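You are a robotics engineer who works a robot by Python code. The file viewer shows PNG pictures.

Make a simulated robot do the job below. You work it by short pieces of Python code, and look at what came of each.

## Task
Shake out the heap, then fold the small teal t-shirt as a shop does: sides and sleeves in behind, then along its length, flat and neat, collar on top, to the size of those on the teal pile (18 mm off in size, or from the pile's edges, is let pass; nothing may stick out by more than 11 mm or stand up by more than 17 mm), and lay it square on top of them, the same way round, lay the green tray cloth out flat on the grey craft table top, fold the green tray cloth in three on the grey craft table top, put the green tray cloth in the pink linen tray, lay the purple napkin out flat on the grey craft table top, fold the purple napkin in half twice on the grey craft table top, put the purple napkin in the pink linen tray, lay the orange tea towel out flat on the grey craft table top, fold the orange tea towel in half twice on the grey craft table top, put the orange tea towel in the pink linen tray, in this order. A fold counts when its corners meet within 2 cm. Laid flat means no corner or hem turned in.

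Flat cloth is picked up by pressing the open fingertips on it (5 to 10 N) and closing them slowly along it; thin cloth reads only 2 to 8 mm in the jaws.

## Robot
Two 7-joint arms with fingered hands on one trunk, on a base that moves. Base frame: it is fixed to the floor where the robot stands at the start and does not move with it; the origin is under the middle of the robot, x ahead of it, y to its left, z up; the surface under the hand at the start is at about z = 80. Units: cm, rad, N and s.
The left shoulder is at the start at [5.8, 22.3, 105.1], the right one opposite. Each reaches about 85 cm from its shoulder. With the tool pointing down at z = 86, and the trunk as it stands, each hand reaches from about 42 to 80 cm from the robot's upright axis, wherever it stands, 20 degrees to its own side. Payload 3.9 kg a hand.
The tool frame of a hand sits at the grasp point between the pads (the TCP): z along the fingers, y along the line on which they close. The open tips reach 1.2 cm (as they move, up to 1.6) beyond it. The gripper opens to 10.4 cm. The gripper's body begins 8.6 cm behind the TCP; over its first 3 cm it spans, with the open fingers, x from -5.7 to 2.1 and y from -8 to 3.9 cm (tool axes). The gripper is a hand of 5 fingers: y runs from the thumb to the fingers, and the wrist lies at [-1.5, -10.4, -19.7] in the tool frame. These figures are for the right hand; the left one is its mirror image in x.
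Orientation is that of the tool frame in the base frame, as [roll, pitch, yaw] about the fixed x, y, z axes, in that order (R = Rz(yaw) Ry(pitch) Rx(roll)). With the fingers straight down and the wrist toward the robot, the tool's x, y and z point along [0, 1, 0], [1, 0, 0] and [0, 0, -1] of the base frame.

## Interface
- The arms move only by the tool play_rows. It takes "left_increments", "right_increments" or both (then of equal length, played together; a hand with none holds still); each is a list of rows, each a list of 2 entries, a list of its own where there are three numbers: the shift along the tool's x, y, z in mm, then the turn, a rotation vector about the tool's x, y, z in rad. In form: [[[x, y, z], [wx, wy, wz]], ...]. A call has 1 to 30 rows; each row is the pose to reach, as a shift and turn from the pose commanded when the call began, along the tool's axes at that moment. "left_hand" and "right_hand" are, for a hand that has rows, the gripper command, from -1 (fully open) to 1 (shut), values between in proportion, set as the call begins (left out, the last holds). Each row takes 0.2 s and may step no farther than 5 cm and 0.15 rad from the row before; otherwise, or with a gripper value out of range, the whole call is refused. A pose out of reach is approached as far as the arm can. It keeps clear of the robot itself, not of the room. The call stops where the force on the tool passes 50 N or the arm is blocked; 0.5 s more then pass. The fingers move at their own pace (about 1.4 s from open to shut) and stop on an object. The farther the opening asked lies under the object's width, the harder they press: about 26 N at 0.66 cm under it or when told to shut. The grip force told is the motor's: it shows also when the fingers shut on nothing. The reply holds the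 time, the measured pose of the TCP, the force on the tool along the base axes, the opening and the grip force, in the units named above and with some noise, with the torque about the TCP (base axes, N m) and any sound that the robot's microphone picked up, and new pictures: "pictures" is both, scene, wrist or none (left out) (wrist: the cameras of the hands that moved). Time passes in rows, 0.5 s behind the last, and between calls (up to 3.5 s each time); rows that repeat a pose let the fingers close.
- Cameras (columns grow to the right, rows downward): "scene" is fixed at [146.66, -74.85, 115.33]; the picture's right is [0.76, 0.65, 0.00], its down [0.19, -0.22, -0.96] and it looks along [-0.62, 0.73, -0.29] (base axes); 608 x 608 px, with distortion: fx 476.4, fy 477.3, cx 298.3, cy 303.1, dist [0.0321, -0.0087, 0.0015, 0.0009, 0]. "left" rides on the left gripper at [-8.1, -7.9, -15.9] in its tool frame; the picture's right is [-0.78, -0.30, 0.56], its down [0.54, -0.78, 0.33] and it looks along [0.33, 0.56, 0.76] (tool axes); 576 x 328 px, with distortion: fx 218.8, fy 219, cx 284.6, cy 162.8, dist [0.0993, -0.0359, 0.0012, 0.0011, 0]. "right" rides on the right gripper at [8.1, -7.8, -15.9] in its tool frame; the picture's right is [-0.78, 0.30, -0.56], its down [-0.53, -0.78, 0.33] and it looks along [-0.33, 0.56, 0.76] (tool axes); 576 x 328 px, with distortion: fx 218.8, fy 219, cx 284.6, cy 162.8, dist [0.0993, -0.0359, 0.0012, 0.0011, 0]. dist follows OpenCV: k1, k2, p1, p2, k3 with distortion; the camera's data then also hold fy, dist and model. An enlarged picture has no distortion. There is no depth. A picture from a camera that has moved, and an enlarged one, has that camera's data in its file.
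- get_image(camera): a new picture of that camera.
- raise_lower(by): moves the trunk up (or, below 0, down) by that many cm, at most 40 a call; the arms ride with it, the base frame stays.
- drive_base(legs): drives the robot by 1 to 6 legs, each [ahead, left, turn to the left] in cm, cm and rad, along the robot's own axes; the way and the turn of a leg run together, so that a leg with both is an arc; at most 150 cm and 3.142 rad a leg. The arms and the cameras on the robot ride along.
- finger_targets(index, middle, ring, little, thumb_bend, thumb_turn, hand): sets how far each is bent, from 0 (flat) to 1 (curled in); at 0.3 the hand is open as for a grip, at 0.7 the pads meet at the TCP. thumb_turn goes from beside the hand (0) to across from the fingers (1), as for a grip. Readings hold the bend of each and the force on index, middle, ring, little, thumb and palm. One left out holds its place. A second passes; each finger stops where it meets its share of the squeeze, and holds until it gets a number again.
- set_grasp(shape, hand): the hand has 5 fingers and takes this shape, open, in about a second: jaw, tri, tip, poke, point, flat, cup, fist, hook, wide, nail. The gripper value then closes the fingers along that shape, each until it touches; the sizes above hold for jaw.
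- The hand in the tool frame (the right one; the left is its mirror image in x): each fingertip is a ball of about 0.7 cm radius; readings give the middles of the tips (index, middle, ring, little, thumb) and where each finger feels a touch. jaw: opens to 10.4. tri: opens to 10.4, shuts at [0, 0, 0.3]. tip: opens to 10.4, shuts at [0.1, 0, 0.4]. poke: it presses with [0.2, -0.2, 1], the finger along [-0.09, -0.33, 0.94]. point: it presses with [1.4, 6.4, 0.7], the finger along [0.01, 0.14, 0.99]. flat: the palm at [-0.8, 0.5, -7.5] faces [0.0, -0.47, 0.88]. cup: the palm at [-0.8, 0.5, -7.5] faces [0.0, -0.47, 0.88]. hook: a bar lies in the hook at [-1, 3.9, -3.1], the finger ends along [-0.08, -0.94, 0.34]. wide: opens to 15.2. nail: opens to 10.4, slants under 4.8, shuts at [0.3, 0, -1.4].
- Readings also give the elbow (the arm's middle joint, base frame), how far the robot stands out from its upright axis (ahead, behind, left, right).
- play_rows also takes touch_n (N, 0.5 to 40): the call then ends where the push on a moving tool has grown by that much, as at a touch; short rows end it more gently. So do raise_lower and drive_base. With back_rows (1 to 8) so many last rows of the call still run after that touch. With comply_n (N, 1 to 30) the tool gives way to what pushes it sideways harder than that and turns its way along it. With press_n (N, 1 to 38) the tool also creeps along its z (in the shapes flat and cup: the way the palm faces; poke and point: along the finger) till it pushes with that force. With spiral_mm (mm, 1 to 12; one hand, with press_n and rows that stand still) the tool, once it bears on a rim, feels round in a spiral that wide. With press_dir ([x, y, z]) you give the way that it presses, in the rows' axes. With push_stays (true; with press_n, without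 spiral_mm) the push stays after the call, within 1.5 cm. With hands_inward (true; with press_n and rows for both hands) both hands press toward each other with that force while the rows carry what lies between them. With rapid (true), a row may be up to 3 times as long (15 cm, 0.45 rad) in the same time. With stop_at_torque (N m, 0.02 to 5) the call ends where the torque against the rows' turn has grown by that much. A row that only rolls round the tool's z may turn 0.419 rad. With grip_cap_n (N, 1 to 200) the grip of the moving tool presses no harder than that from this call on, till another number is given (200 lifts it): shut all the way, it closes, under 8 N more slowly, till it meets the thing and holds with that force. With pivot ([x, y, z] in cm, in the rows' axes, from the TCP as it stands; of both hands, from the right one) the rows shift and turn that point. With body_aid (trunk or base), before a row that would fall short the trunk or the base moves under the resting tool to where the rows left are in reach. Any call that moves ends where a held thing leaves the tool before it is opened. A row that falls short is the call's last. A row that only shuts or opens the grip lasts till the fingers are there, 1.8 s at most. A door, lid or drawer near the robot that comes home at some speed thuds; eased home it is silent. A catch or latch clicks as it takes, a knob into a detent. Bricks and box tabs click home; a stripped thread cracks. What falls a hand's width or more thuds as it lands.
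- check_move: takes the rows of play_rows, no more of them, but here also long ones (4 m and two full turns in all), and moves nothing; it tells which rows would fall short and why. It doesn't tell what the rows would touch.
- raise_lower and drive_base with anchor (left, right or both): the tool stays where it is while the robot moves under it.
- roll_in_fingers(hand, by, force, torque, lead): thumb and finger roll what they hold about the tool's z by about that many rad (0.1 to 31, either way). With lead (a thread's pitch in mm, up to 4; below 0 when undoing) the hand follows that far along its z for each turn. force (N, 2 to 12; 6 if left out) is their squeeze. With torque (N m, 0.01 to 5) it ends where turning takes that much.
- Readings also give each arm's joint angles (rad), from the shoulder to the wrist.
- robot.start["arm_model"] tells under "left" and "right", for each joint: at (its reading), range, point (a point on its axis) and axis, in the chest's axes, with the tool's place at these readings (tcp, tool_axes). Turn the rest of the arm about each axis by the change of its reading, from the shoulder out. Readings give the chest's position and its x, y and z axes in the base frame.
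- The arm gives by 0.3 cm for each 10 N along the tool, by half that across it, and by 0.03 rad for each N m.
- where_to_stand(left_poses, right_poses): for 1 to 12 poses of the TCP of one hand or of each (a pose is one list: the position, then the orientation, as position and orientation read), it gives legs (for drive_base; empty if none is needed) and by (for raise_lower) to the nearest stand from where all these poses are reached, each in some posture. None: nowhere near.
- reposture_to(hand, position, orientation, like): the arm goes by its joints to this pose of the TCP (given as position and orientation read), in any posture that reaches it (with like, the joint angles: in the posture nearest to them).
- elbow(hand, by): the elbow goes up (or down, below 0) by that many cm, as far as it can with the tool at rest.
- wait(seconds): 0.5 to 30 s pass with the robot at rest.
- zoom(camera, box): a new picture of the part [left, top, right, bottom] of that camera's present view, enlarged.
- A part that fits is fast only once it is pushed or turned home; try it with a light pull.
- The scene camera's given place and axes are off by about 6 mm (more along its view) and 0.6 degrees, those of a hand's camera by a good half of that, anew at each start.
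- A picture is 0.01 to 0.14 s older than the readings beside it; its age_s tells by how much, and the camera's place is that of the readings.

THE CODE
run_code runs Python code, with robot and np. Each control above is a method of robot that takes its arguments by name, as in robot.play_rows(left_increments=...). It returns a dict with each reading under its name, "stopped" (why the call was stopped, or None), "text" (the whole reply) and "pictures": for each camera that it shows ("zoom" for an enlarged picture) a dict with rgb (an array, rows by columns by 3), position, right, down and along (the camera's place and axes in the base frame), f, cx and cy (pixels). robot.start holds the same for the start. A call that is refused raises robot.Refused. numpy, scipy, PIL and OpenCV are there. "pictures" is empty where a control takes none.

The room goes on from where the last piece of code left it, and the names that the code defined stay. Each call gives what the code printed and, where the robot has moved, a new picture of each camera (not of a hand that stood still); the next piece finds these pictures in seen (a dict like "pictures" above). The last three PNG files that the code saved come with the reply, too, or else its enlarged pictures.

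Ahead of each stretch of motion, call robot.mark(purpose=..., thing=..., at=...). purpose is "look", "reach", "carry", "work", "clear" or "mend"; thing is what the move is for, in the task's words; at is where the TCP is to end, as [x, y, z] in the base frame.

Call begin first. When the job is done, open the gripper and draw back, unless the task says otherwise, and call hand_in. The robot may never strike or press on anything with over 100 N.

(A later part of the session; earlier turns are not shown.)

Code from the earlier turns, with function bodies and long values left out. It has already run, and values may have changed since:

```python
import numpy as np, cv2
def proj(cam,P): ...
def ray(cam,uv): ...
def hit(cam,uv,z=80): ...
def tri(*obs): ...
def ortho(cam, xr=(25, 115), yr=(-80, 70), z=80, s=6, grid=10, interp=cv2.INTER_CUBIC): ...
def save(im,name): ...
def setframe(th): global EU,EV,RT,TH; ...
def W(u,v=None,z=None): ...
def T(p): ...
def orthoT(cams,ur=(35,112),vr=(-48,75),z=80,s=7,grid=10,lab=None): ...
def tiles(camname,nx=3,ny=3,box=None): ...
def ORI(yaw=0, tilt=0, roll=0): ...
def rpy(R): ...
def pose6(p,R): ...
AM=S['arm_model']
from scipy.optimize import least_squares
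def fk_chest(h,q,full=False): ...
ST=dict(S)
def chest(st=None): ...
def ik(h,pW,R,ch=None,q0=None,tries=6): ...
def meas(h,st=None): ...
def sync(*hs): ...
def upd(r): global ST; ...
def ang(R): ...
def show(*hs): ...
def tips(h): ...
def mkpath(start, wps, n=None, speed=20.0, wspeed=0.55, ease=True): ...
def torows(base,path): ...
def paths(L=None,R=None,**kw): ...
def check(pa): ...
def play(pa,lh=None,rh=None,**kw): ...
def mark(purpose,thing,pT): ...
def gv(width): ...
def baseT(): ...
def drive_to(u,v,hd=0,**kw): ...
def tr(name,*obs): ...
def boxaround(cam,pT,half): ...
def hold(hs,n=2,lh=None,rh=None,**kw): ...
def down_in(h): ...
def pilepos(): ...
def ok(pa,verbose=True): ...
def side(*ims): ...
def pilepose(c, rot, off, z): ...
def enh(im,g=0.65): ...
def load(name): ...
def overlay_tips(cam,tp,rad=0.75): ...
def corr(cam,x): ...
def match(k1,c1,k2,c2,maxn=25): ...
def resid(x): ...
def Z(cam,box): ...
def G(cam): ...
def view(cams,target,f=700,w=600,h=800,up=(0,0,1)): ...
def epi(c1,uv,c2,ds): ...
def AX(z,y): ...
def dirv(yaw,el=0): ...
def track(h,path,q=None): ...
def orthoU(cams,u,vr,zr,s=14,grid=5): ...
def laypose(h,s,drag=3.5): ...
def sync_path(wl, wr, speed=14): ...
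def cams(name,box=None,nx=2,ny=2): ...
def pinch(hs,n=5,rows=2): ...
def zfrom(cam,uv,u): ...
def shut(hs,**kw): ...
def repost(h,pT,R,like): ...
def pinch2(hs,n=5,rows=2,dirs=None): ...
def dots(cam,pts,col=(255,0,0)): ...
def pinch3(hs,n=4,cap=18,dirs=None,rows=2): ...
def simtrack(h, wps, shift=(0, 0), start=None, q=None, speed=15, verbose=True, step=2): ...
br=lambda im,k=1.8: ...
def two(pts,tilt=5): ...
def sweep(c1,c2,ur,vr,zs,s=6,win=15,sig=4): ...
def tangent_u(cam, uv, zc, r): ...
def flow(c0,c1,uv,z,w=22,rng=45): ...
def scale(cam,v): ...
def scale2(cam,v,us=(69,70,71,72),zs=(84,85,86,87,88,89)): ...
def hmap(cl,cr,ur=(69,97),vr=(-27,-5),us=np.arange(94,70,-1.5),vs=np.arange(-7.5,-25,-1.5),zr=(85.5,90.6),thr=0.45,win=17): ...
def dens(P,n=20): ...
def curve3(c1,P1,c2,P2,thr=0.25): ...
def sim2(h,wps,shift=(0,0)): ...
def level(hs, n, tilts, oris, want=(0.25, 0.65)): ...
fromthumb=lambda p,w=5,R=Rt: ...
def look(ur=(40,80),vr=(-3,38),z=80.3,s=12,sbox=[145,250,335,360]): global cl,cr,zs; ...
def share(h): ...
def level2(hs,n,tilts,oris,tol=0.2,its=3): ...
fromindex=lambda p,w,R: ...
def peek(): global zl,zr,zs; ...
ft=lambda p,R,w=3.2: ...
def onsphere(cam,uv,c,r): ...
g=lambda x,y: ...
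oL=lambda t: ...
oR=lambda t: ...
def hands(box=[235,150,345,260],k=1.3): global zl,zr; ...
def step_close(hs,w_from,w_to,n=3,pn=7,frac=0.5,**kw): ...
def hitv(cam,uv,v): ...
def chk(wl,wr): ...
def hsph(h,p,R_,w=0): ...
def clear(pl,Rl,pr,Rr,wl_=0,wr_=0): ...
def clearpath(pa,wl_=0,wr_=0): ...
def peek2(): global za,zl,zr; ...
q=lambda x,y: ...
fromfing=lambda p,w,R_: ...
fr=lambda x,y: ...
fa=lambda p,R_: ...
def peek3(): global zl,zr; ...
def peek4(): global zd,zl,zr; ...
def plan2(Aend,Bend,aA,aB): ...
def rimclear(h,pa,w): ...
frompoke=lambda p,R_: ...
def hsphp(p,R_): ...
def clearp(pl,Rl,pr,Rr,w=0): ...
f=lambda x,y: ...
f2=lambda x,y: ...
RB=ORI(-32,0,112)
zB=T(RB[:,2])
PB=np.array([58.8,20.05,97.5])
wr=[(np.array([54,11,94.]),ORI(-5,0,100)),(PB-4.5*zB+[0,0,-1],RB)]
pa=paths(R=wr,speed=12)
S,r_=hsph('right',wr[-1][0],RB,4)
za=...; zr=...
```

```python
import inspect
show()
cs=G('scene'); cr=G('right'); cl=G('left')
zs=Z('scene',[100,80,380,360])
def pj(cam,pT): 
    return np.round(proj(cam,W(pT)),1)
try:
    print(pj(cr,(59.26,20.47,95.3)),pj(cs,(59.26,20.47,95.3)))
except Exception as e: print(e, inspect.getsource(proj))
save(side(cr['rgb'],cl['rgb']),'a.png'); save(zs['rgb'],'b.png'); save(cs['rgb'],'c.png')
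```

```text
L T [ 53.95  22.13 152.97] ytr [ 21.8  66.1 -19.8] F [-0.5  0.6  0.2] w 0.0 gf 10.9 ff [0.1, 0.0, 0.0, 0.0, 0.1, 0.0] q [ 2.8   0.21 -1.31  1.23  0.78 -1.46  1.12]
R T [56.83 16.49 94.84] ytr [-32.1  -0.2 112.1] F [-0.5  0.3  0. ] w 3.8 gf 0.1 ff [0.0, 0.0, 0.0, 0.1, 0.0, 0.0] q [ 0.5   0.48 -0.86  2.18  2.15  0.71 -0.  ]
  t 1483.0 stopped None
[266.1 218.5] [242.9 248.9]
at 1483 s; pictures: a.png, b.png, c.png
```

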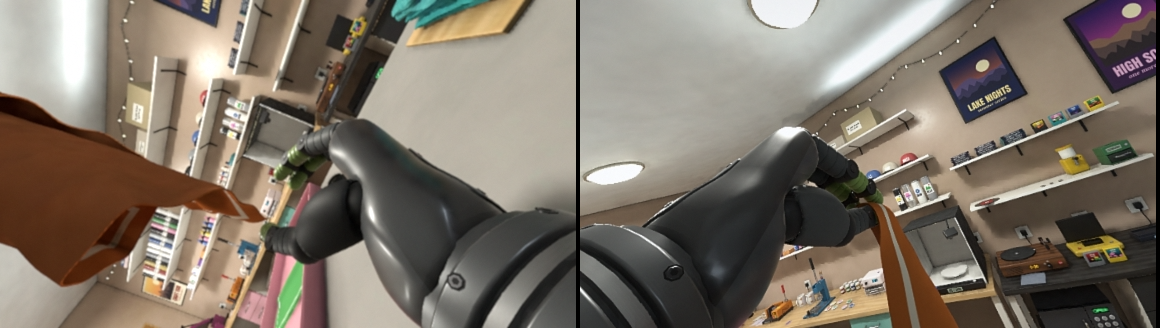

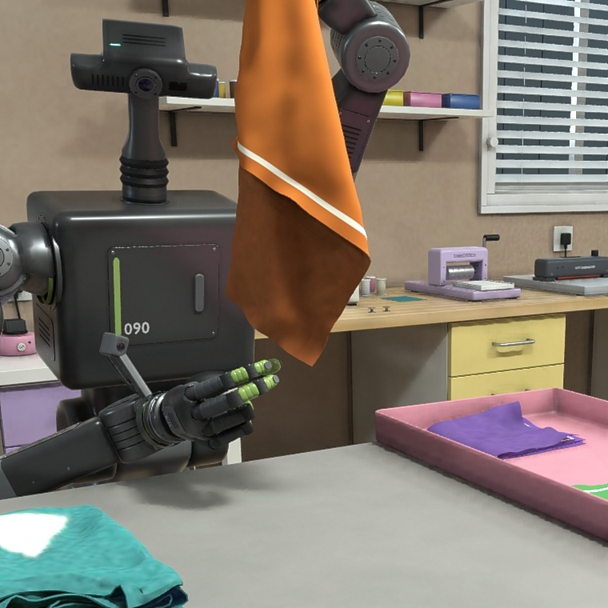

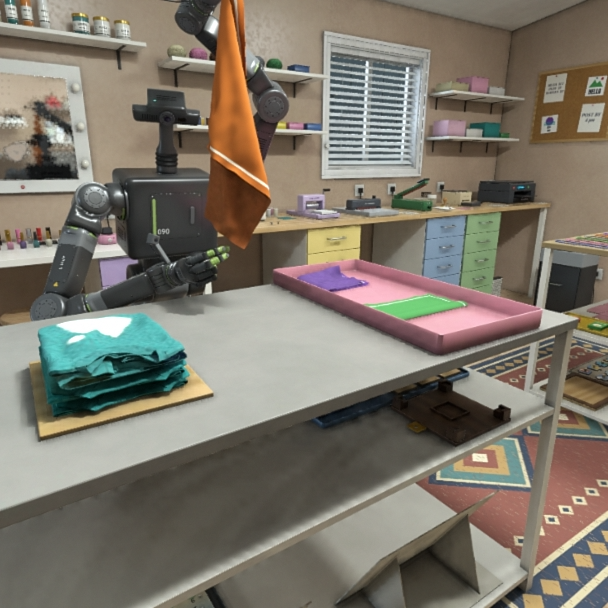

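```python
PB=np.array([58.8,20.05,97.5]); RB=ORI(-32,0,112)
mark('reach','orange tea towel',PB)
pa=paths(R=[(PB,RB)],speed=5)
if ok(pa): play(pa)
show('right'); print(np.round(tips('right'),1))
zr=Z('right',[190,120,370,300]); zs=Z('scene',[205,205,285,285])
save(side(br(zr['rgb'],1.3),zs['rgb']),'a.png')
```

```text
OK
R T [58.9  19.92 97.46] ytr [-31.9  -0.  112. ] F [0.2 0.5 0.2] w 3.8 gf 0.1 ff [0.0, 0.0, 0.0, 0.0, 0.0, 0.0] q [ 0.63  0.38 -0.9   2.13  2.27  0.77 -0.12]
  t 1484.7 stopped None
[[61.1 18.6 98.4]
 [61.4 19.1 96.9]
 [56.  16.7 93. ]
 [55.9 16.7 91.7]
 [56.7 21.6 97.6]]
at 1485 s; pictures: scene, right, a.png
```

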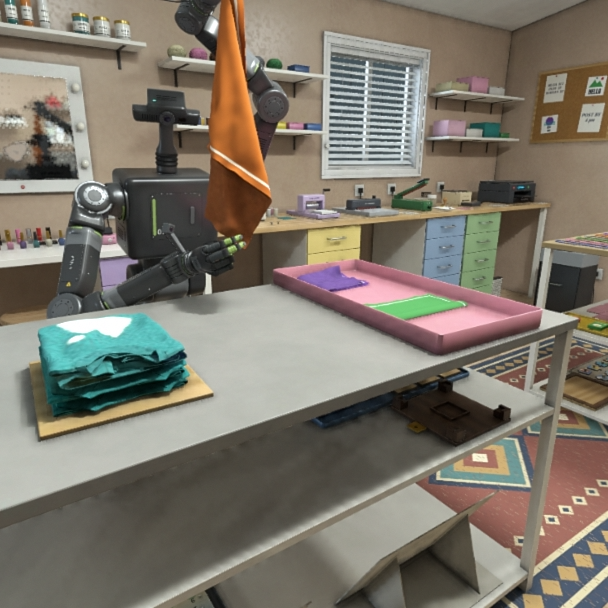

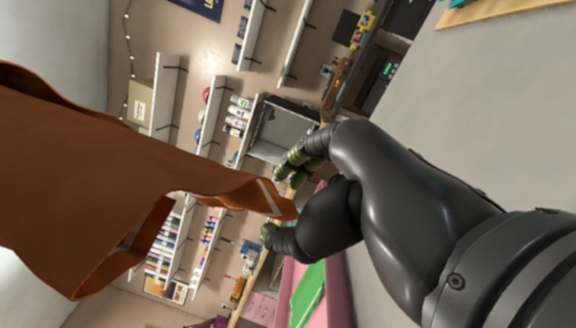

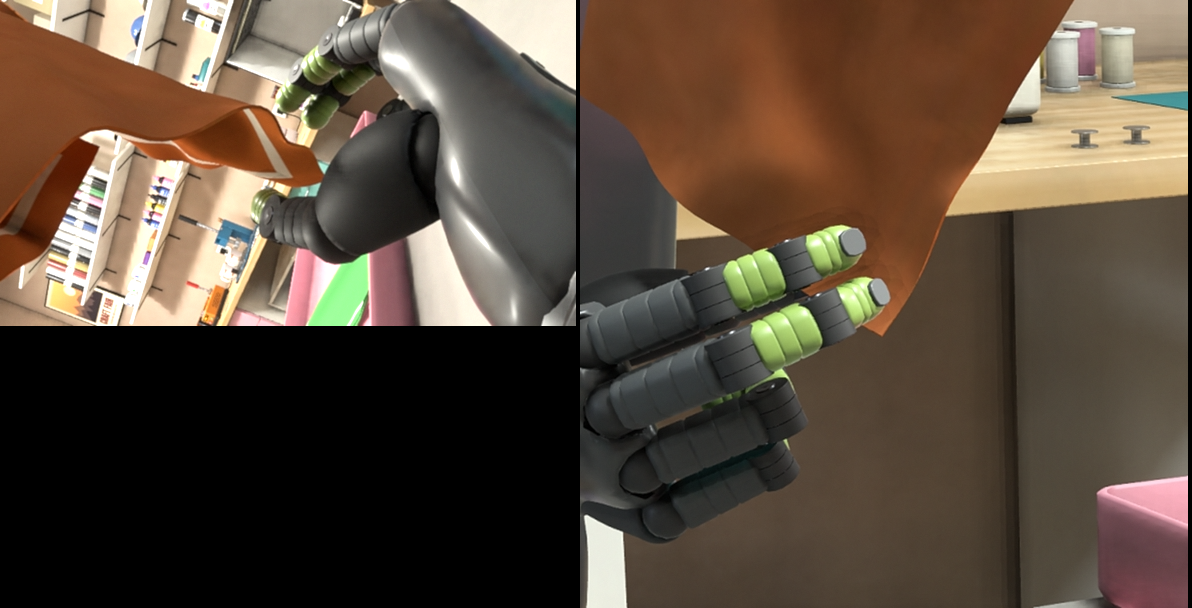

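```python
hold(['right'],5,rh=1,grip_cap_n=10.5)
show('right')
zr=Z('right',[190,120,370,300]); zs=Z('scene',[205,205,285,285])
save(side(br(zr['rgb'],1.3),zs['rgb']),'a.png')
```

```text
R T [58.9  19.9  97.47] ytr [-31.9  -0.  112. ] F [1.2 0.7 1.7] w 0.01 gf 10.1 ff [0.1, 0.0, 0.0, 0.0, 0.0, 0.0] q [ 0.63  0.38 -0.9   2.13  2.27  0.77 -0.12]
  t 1487.4 stopped None
at 1487 s; pictures: scene, right, a.png
```

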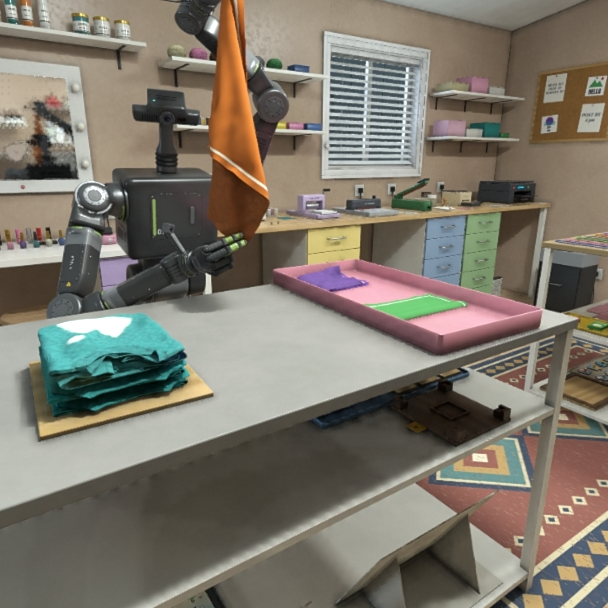

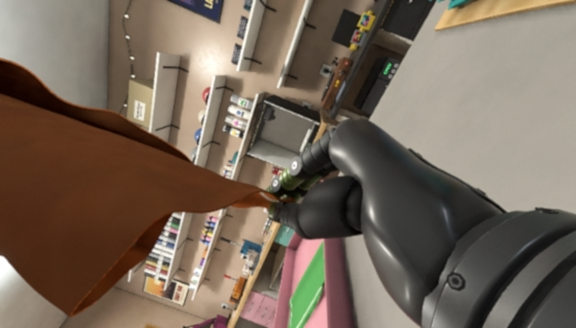

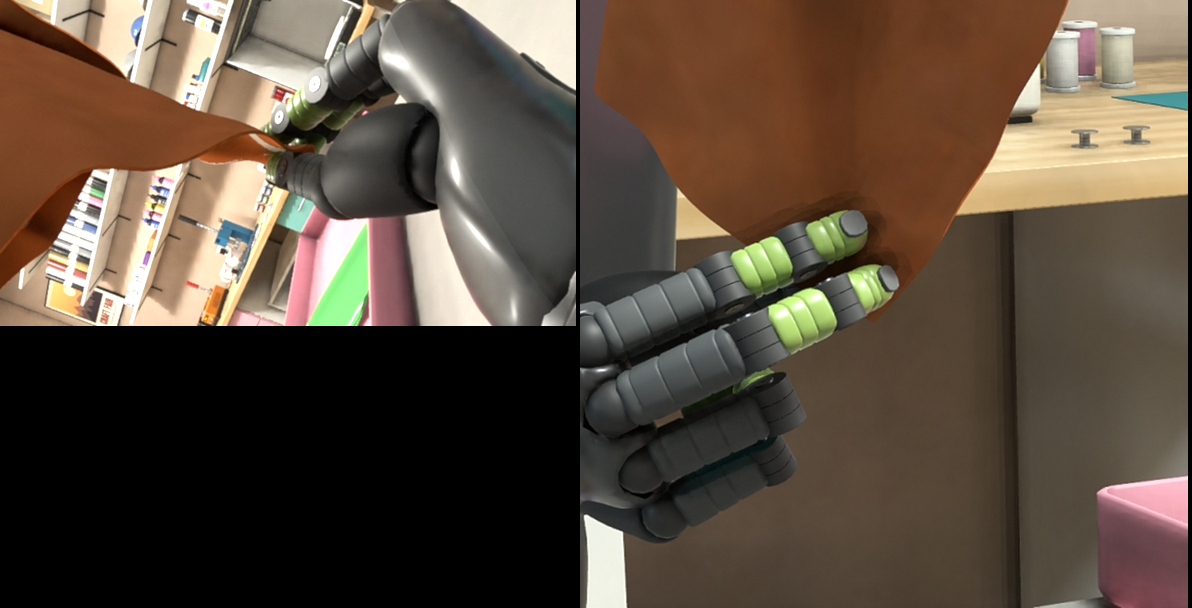

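```python
z1=Z('scene',[170,0,310,140]); z2=Z('scene',[170,120,310,260]); zr=Z('right',[0,40,290,328])
save(side(br(z1['rgb'],1.2),br(z2['rgb'],1.3)),'a.png'); save(br(zr['rgb'],1.6),'b.png')
```

```text
at 1487 s; pictures: a.png, b.png
```

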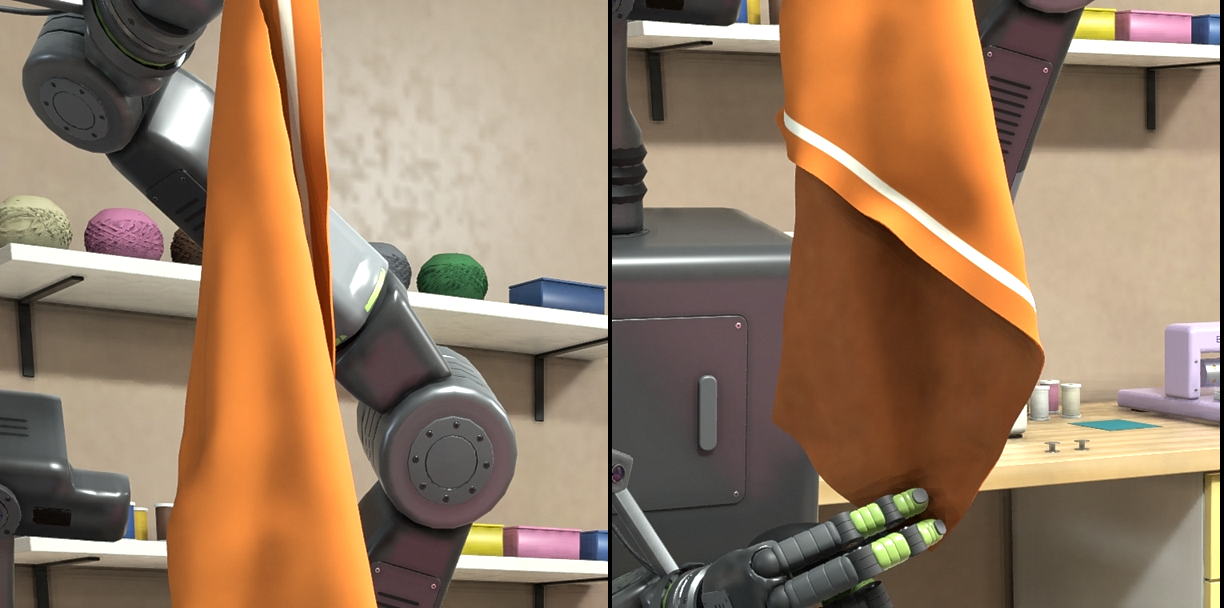

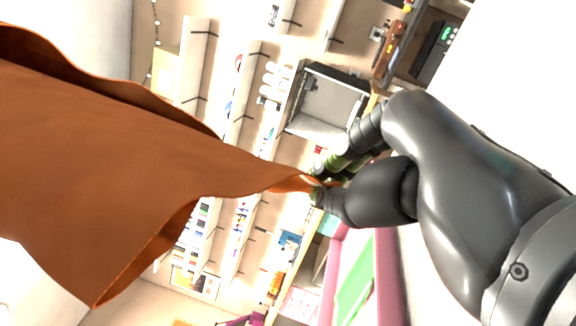

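```python
wl=[(np.array([54,40,149.]),ORI(15,58,-35)),(np.array([54,50,136.]),ORI(8,40,-55)),(np.array([55,50,113.]),ORI(0,15,-75)),(np.array([56,35,96.]),ORI(0,0,-85))]
for Rend,pend in [(ORI(0,25,0),(57,14,141)),(ORI(0,25,20),(57,14,141)),(ORI(0,30,10),(55,14,139)),(ORI(30,25,0),(55,14,139)),(ORI(-30,25,20),(55,14,139))]:
    wr=[(np.array([57,1,117.]),ORI(-15,10,85)),(np.array([57,-2,135.]),ORI(0,20,60)),(np.array([57,8,140.]),ORI(0,25,35)),(np.array(pend,float),Rend)]
    print(np.round(ang(Rend)),sim2('right',wr))
print(sim2('left',wl))
```

```text
[ 0. 25.  0.] (np.float64(0.9), array([ 0.66,  0.12, -2.55,  0.85,  1.81, -1.47, -0.22]), array([ 2.95,  1.31, -0.82,  2.37,  2.84,  0.77,  1.37]), array([ 2.95,  0.12, -1.82,  0.85,  1.81, -1.47,  0.71]), array([ 26.,  -6., 134.]))
[ 0. 25. 20.] (np.float64(0.46), array([ 0.66,  0.32, -2.55,  1.05,  1.51, -1.24, -0.22]), array([ 2.95,  1.31, -0.82,  2.36,  2.84,  0.77,  1.79]), array([ 2.95,  0.32, -1.83,  1.05,  1.97, -1.24,  0.87]), array([ 25., -12., 133.]))
[-0. 30. 10.] (np.float64(1.07), array([ 0.66,  0.35, -2.55,  1.24,  1.72, -1.33, -0.22]), array([ 2.95,  1.31, -0.82,  2.37,  2.84,  0.77,  1.27]), array([ 2.95,  0.35, -1.72,  1.25,  1.72, -1.33,  0.99]), array([ 25., -13., 133.]))
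[30. 25.  0.] (np.float64(0.89), array([ 0.66,  0.37, -2.55,  1.09,  1.92, -1.22, -0.22]), array([ 2.95,  1.31, -0.82,  2.37,  2.84,  0.77,  1.38]), array([ 2.92,  0.37, -1.78,  1.09,  2.13, -1.22,  0.35]), array([ 26., -14., 133.]))
[-30.  25.  20.] (np.float64(0.77), array([ 0.66,  0.17, -2.55,  1.11,  1.58, -1.64, -0.22]), array([ 2.95,  1.31, -0.83,  2.37,  2.84,  0.77,  1.47]), array([ 2.95,  0.17, -1.72,  1.11,  1.58, -1.64,  1.37]), array([ 26.,  -7., 134.]))
(np.float64(0.01), array([ 0.39,  0.27, -1.29,  1.27,  0.8 , -1.44,  0.07]), array([ 2.78,  1.56, -0.04,  2.05,  2.84, -0.31,  1.11]), array([ 0.72,  1.24, -0.63,  2.05,  2.4 , -0.31,  0.4 ]), array([20., 71., 95.]))
at 1487 s; pictures: none, as the robot has not moved
```

```python
for Rend,pend in [(ORI(0,25,10),(57,14,137)),(ORI(0,25,0),(58,14,135)),(ORI(0,30,20),(57,14,139))]:
    wr=[(np.array([58,1,117.]),ORI(-15,10,85)),(np.array([58,-2,133.]),ORI(0,20,60)),(np.array([58,7,pend[2]-0.5]),ORI(0,25,35)),(np.array(pend,float),Rend)]
    wl=[(np.array([54,39,149.]),ORI(15,58,-35)),(np.array([54,49,135.]),ORI(8,40,-55)),(np.array([55,49,111.]),ORI(0,15,-75)),(np.array([56,36,94.]),ORI(0,0,-85))]
    pa=sync_path(wl,wr,speed=16); n=len(pa['left'])
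    d=[np.linalg.norm(a[0]-b[0]) for a,b in zip(pa['left'],pa['right'])]
    print(n,np.round(max(d),1),np.round(min(d),1),np.round(d[:4],1)); ok(pa); print(sim2('right',wr)); clearpath(pa)
```

```text
31 54.7 48.2 [54.7 53.7 52.8 52. ]
right hand would fall short: row 11, 12, 13, 14, 15, 16, 17, 18, 19, 20, 21, 22, 23, 24, 25, 26, 27, 28, 29, 30 (row 11: joint 1, 3, 5 at its end (1 is at the shoulder); short by 2.8 cm and 0.07 rad; another posture of the arm reaches the last pose; with body_
(np.float64(0.41), array([ 0.66,  0.31, -2.53,  1.19,  1.84, -1.3 , -0.22]), array([ 2.95,  1.29, -0.83,  2.34,  2.84,  0.77,  1.22]), array([ 2.95,  0.31, -1.83,  1.19,  1.84, -1.3 ,  0.94]), array([ 25., -12., 133.]))
clearance (45.2, 0, 2) row 28 of 31
31 54.7 46.5 [54.7 53.7 52.8 52. ]
right hand would fall short: row 11, 12, 13, 14, 15, 16, 17, 18, 19, 20, 21, 22, 23, 24, 25, 26, 27, 28, 29, 30 (row 11: joint 1, 3, 5 at its end (1 is at the shoulder); short by 2.9 cm and 0.07 rad; another posture of the arm reaches the last pose; with body_
(np.float64(0.59), array([ 0.66,  0.24, -2.53,  1.19,  1.78, -1.36, -0.22]), array([ 2.95,  1.29, -0.83,  2.34,  2.84,  0.77,  1.12]), array([ 2.95,  0.24, -1.88,  1.19,  1.78, -1.36,  0.91]), array([ 26., -10., 134.]))
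clearance (43.5, 0, 2) row 29 of 31
31 54.7 49.4 [54.7 53.7 52.8 52. ]
right hand would fall short: row 11, 12, 13, 14, 15, 16, 17, 18, 19, 20, 21, 22, 23, 24, 25, 26, 27, 28, 29, 30 (row 11: joint 1, 3, 5 at its end (1 is at the shoulder); short by 2.8 cm and 0.07 rad; another posture of the arm reaches the last pose; with body_
(np.float64(0.59), array([ 0.66,  0.41, -2.54,  1.28,  1.84, -1.13, -0.22]), array([ 2.95,  1.29, -0.83,  2.34,  2.84,  0.77,  1.12]), array([ 2.95,  0.41, -1.81,  1.28,  1.84, -1.13,  1.01]), array([ 25., -15., 132.]))
clearance (46.4, 0, 0) row 19 of 31
at 1487 s; pictures: scene
```

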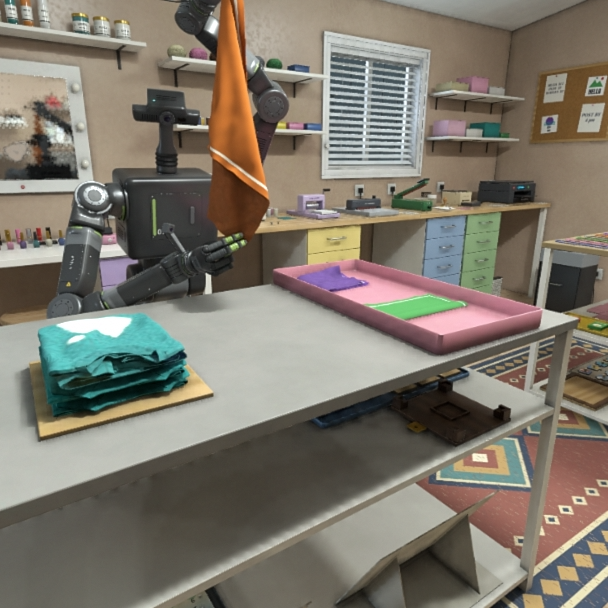

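```python
print(np.round(AM['right']['range'],2))
c,Rc=chest(); q0=np.array(ST['right_joint angles'])
def fkT(h,q):
    P,Rt_=fk_chest(h,q); return T(c+Rc@P),Rc@Rt_
for Rend,pend in [(ORI(0,25,10),(57,14,137)),(ORI(0,35,20),(57,14,139))]:
  for qs in ([2.8,0.21,-1.31,1.23,0.78,-1.46,1.12],[2.6,0.5,-1.5,1.2,1.5,-1.3,0.9]):
    e,q1=ik('right',W(pend),Rend,q0=qs,tries=1); print(round(e,2),np.round(q1,2))
    for s in np.linspace(0,1,7):
        p,R_=fkT('right',q0+(q1-q0)*s); print('   ',np.round(p),np.round(ang(R_)))
```

```text
[[-1.15  2.97]
 [-0.4   2.57]
 [-2.57  2.57]
 [ 0.03  2.51]
 [-2.86  2.86]
 [-2.01  2.01]
 [-3.    3.  ]]
0.0 [ 2.57  0.28 -1.14  1.19  1.29 -1.69  0.93]
    [59. 20. 98.] [-32.   0. 112.]
    [ 57.  27. 108.] [-14.  25. 114.]
    [ 54.  32. 113.] [12. 42. 92.]
    [ 55.  34. 115.] [38. 41. 57.]
    [ 58.  32. 118.] [43. 30. 31.]
    [ 61.  24. 126.] [28. 23. 15.]
    [ 57.  14. 137.] [-0. 25. 10.]
0.0 [ 2.75  0.33 -1.48  1.19  1.56 -1.49  0.96]
    [59. 20. 98.] [-32.   0. 112.]
    [ 56.  28. 107.] [-12.  23. 112.]
    [ 54.  34. 111.] [14. 38. 91.]
    [ 54.  36. 113.] [38. 36. 59.]
    [ 58.  33. 116.] [42. 26. 33.]
    [ 60.  25. 125.] [27. 20. 16.]
    [ 57.  14. 137.] [ 0. 25. 10.]
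0.0 [ 2.53  0.41 -1.11  1.38  1.25 -1.49  1.05]
    [59. 20. 98.] [-32.   0. 112.]
    [ 57.  26. 108.] [-16.  24. 115.]
    [ 54.  31. 114.] [ 7. 42. 97.]
    [ 54.  32. 116.] [33. 45. 63.]
    [ 57.  30. 120.] [40. 36. 37.]
    [ 59.  24. 128.] [27. 32. 22.]
    [ 57.  14. 139.] [-0. 35. 20.]
0.0 [ 2.72  0.46 -1.43  1.38  1.47 -1.3   1.09]
    [59. 20. 98.] [-32.   0. 112.]
    [ 56.  27. 108.] [-14.  23. 114.]
    [ 53.  32. 113.] [10. 39. 96.]
    [ 53.  34. 115.] [34. 40. 64.]
    [ 56.  31. 119.] [39. 33. 39.]
    [ 59.  24. 127.] [26. 30. 23.]
    [ 57.  14. 139.] [ 0. 35. 20.]
at 1487 s; pictures: none, as the robot has not moved
```

```python
e,q1=ik('right',W((57,14,138)),ORI(0,28,10),q0=[2.6,0.5,-1.5,1.2,1.5,-1.3,0.9],tries=1); print(np.round(q1,2))
tgt=[np.array(x,float) for x in [(57,9,106),(57,3,116),(57,2,127),(57,7,135)]]
ss=[0.2,0.4,0.6,0.8]
wr=[]
qprev=q0
for s,pt in zip(ss,tgt):
    qn=q0+(q1-q0)*s
    def fres(x):
        q_=qn.copy(); q_[:4]+=x; p,_=fkT('right',q_); return np.r_[p-pt,2*x]
    r=least_squares(fres,np.zeros(4)); q_=qn.copy(); q_[:4]+=r.x; p,R_=fkT('right',q_); print(np.round(q_,2),np.round(p),np.round(ang(R_))); wr.append((p,R_))
wr.append((np.array([57,14,138.]),ORI(0,28,10)))
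wl=[(np.array([54,31,151.]),ORI(18,62,-28)),(np.array([54,43,146.]),ORI(14,54,-40)),(np.array([54,52,133.]),ORI(8,38,-55)),(np.array([55,51,111.]),ORI(0,15,-75)),(np.array([56,37,95.]),ORI(0,0,-85))]
pa=sync_path(wl,wr,speed=16); n=len(pa['left'])
d=[np.linalg.norm(a[0]-b[0]) for a,b in zip(pa['left'],pa['right'])]
print(n,np.round(d,0)); ok(pa); print(sim2('right',wr)); clearpath(pa)
```

```text
[ 2.77  0.34 -1.48  1.21  1.53 -1.47  0.97]
[ 0.86  0.99 -0.77  2.21  2.12  0.32  0.09] [ 57.   9. 106.] [-21.  35.  97.]
[ 1.5   1.28 -0.97  2.09  1.97 -0.12  0.31] [ 57.   3. 116.] [ 3. 52. 60.]
[ 2.02  1.15 -1.08  1.87  1.83 -0.57  0.53] [ 57.   2. 127.] [15. 51. 41.]
[ 2.48  0.81 -1.28  1.58  1.68 -1.02  0.75] [ 57.   7. 135.] [17. 40. 25.]
33 [55. 54. 54. 53. 52. 51. 51. 50. 50. 50. 50. 50. 50. 50. 50. 50. 51. 50. 50. 49. 49. 49. 49. 50. 50. 51. 50. 50. 50. 49. 49. 49. 49.]
OK
(np.float64(0.0), array([ 0.64,  0.34, -1.66,  1.21,  1.67, -1.37, -0.14]), array([ 2.86,  1.31, -0.67,  2.23,  2.39,  0.74,  0.97]), array([ 2.86,  0.34, -1.66,  1.21,  1.67, -1.37,  0.97]), array([ 27., -13., 132.]))
clearance (45.7, 0, 2) row 32 of 33
at 1487 s; pictures: scene
```

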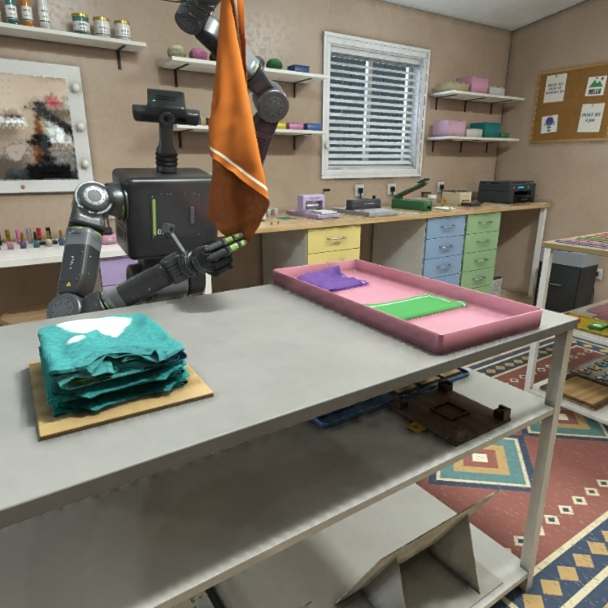

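```python
mark('work','orange tea towel',(57,14,138))
pa_all=pa
k=21
print(T(pa_all['left'][k-1][0]).round(1),T(pa_all['right'][k-1][0]).round(1))
play({h:v[:k] for h,v in pa_all.items()}); show()
zs=Z('scene',[120,20,400,300]); save(zs['rgb'],'a.png')
```

```text
[ 54.4  51.7 121.9] [ 57.1   3.8 131.8]
L T [ 54.47  51.92 121.65] ytr [  5.   26.  -65.3] F [ 0.8 -0.4  0.6] w 0.0 gf 10.7 ff [0.1, 0.0, 0.0, 0.1, 0.1, 0.1] q [ 1.6   1.51 -0.77  1.74  2.36 -0.81  0.43]
R T [ 57.03   3.61 131.78] ytr [16.3 45.6 32.3] F [-0.  -0.6 -1.2] w 0.01 gf 10.5 ff [0.0, 0.0, 0.1, 0.0, 0.1, 0.1] q [ 2.6   1.04 -1.6   1.74  1.91 -0.65  0.61]
  t 1492.7 stopped None
at 1493 s; pictures: scene, right, left, a.png
```

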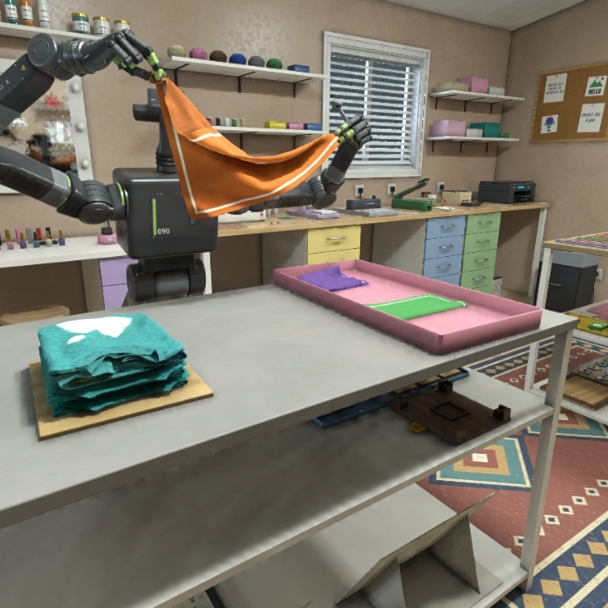

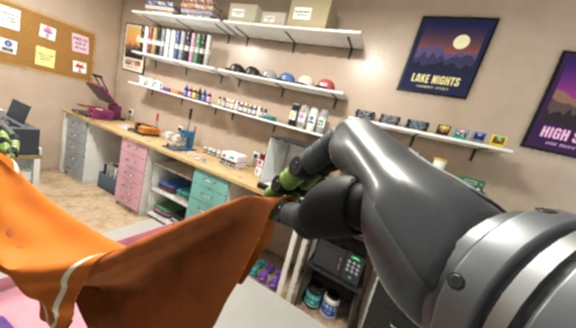

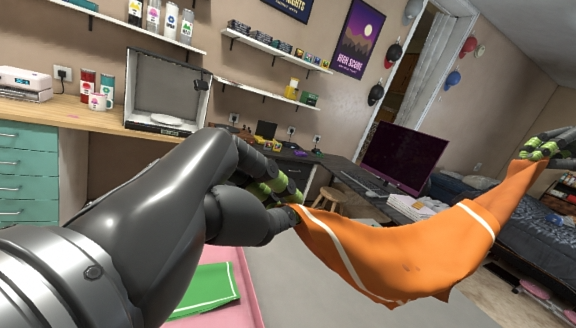

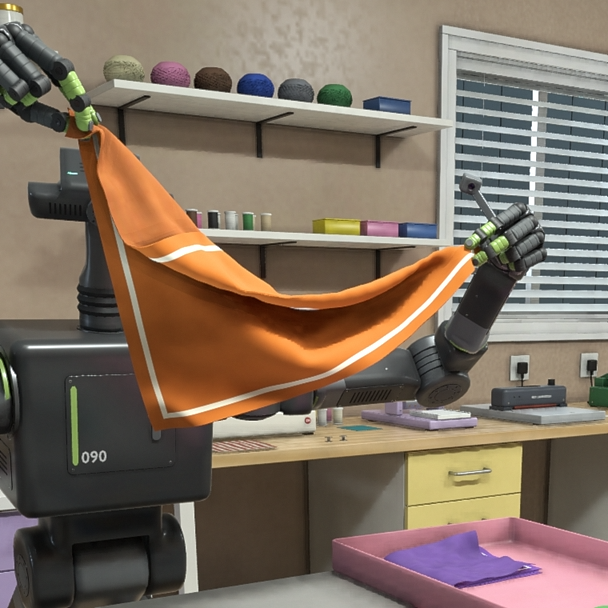

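```python
play({h:v[k:] for h,v in pa_all.items()}); show()
zs=Z('scene',[120,10,400,290]); save(zs['rgb'],'a.png')
```

```text
L T [56.26 37.12 94.91] ytr [ -0.3   0.1 -85.1] F [-0.1 -0.6 -0.5] w 0.0 gf 10.6 ff [0.0, 0.0, 0.0, 0.0, 0.1, 0.1] q [ 0.38  0.77  0.03  2.    1.78 -0.83  0.77]
R T [ 56.9   13.9  137.89] ytr [-0.2 28.1 10. ] F [ 1.4  0.5 -0.3] w 0.01 gf 10.6 ff [0.0, 0.1, 0.0, 0.0, 0.0, 0.0] q [ 2.73  0.34 -1.41  1.23  1.47 -1.51  0.98]
  t 1498.4 stopped None
at 1499 s; pictures: scene, right, left, a.png
```

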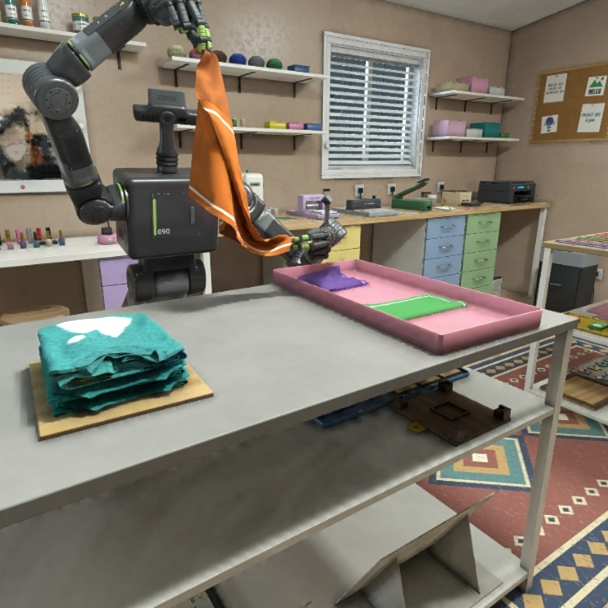

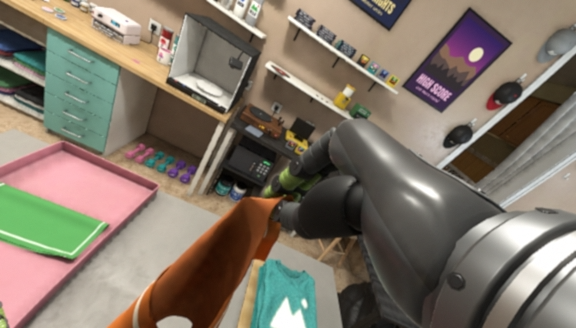

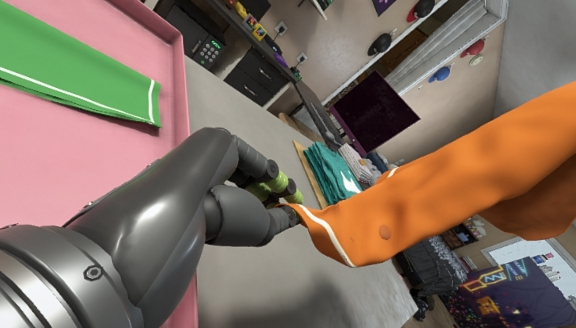

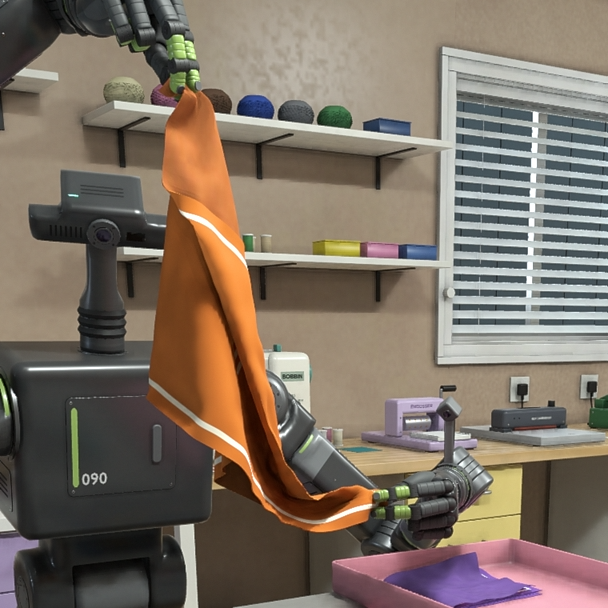

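```python
mark('clear','orange tea towel',(52,36,99))
pa=paths(L=[(np.array([56,27,91.5]),ORI(0,0,-75))],speed=10); print(rimclear('left',pa,0))
if ok(pa): play(pa)
pa=paths(L=[(np.array([56,27.5,91.7]),ORI(0,0,-75))],n=3); play(pa,lh=gv(4.5))
pa=paths(L=[(np.array([54.5,33,94]),ORI(3,0,-76)),(np.array([52,36,99.]),ORI(10,0,-78))],speed=10)
if ok(pa): play(pa)
upd(robot.wait(seconds=1.5)); show()
zs=Z('scene',[120,10,400,290]); save(zs['rgb'],'a.png'); cl=G('left'); save(cl['rgb'],'b.png')
```

```text
4.0
OK
OK
L T [52.02 35.86 98.84] ytr [ 10.    0.1 -78. ] F [-0.4 -0.  -0.1] w 4.4 gf 0.0 ff [0.0, 0.0, 0.0, 0.0, 0.0, 0.1] q [ 0.28  0.94  0.13  2.35  1.35 -0.77  1.34]
R T [ 57.    13.94 137.98] ytr [-0.2 28.1 10. ] F [-0.   0.1  0. ] w 0.01 gf 10.4 ff [0.0, 0.0, 0.0, 0.0, 0.0, 0.0] q [ 2.73  0.34 -1.41  1.23  1.47 -1.51  0.98]
  t 1505.5 stopped None
at 1506 s; pictures: scene, left, a.png, b.png
```

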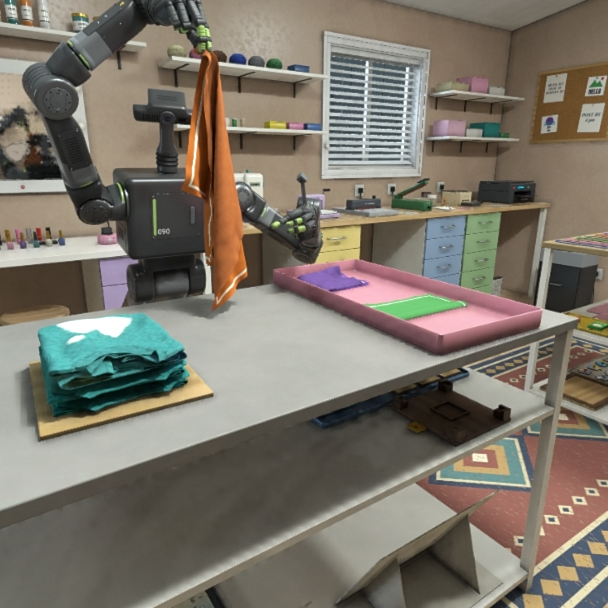

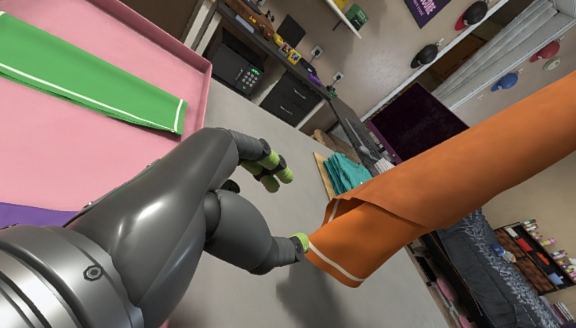

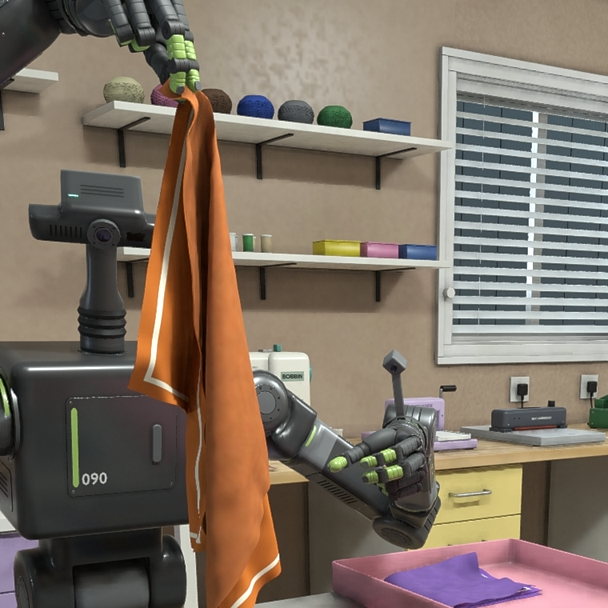

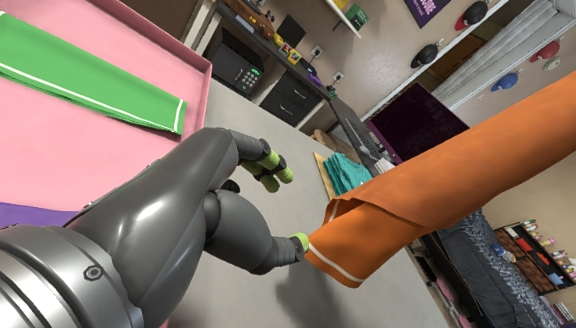

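```python
cr=G('right'); zr=Z('right',[150,170,350,328]); zs=Z('scene',[165,130,265,230]); zs0=Z('scene',[165,20,265,120]); zs2=Z('scene',[175,215,275,315])
save(side(br(cr['rgb'],1.3),br(zr['rgb'],1.4)),'a.png'); save(side(zs0['rgb'],zs['rgb']),'b.png'); save(zs2['rgb'],'c.png')
```

```text
at 1510 s; pictures: a.png, b.png, c.png
```

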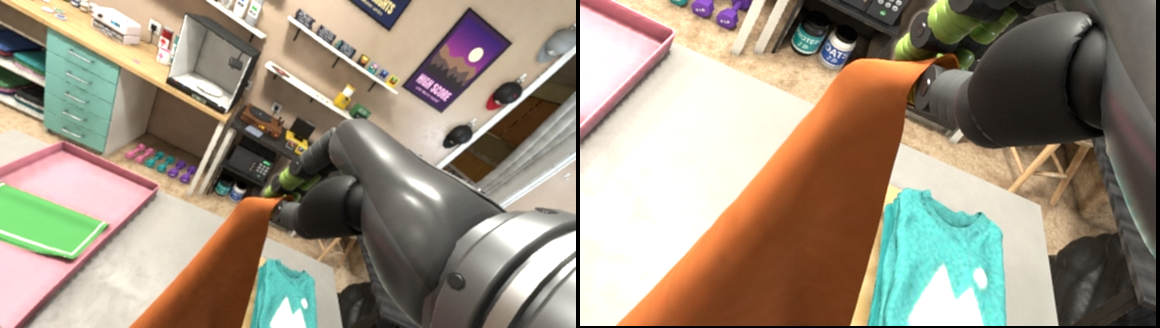

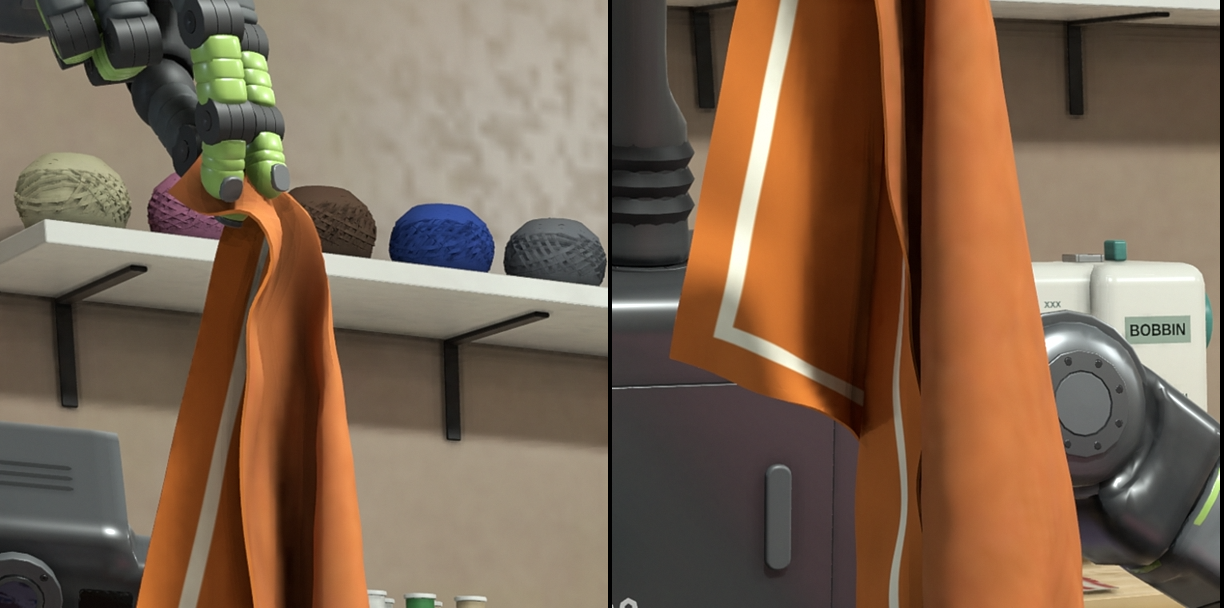

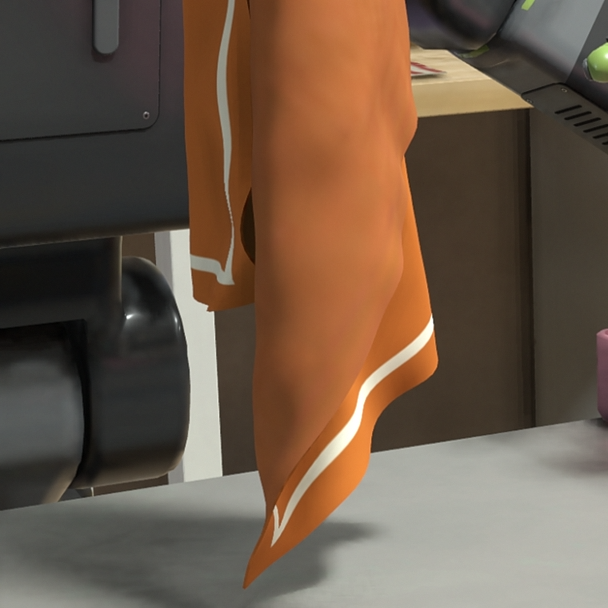

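```python
for z in (150,165,180):
    r=robot.where_to_stand(right_poses=[pose6((55,10,z),ORI(0,10,0))]); print(z,r['text'][:300])
print(robot.start['text'][:1500])
```

```text
150 legs: [[0.0, 7.5, 0.0], [0.0, 0.0, 0.262]]
by: 20.0
165 legs: [[0.0, 0.0, 1.047]]
by: 20.0
180 legs: None
by: None
t: 0.0
left_position: [54.51, 19.2, 110.83]
left_orientation: [-3.138, -0.001, 1.572]
left_wrist_force: [0.2, 0.2, -0.2]
left_ft_torque: [-0.02, 0.01, 0.0]
left_grip_width: 10.36
left_gripper_force: 0.0
left_shape: jaw
left_bend: [0.3, 0.3, 0.3, 0.3, 0.3, 0.97]
left_finger forces: [0.0, 0.0, 0.0, 0.0, 0.1, 0.0]
left_fingertips: [[-0.58, 5.85, 0.27], [1.13, 5.91, 0.43], [2.79, 5.98, -0.01], [4.28, 5.7, -1.85], [0.09, -5.84, 0.19]]
left_joint angles: [1.801, 0.564, -0.77, 1.644, 1.068, -2.012, 0.766]
left_elbow: [34.2, 38.56, 108.24]
right_position: [46.2, -20.05, 108.54]
right_orientation: [-3.139, 0.002, 1.57]
right_wrist_force: [-0.9, 1.0, 0.3]
right_ft_torque: [0.02, 0.02, 0.02]
right_grip_width: 10.34
right_gripper_force: 0.1
right_shape: jaw
right_bend: [0.3, 0.3, 0.3, 0.3, 0.3, 0.97]
right_finger forces: [0.0, 0.1, 0.1, 0.1, 0.1, 0.0]
right_fingertips: [[0.58, 5.78, 0.31], [-1.07, 5.91, 0.36], [-2.8, 5.92, 0.01], [-4.28, 5.76, -1.93], [-0.05, -5.8, 0.09]]
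right_joint angles: [1.895, 0.801, -0.92, 1.984, -1.778, 1.955, -2.11]
right_elbow: [29.05, -45.07, 109.97]
trunk travel left (down, up): [-17.5, 21.6]
robot x, y, heading: [0.02, 0.23, -0.001]
stands out: [62.1, 42.3, 46.7, 52.5]
chest position: [2.0, -0.0, 105.71]
chest axes: [[0.9857, 0.0, -0.1687], [0.0, 1.0, 0.0002], [0.1687, -0.0002, 0.9857]]
at 1510 s; pictures: scene
```

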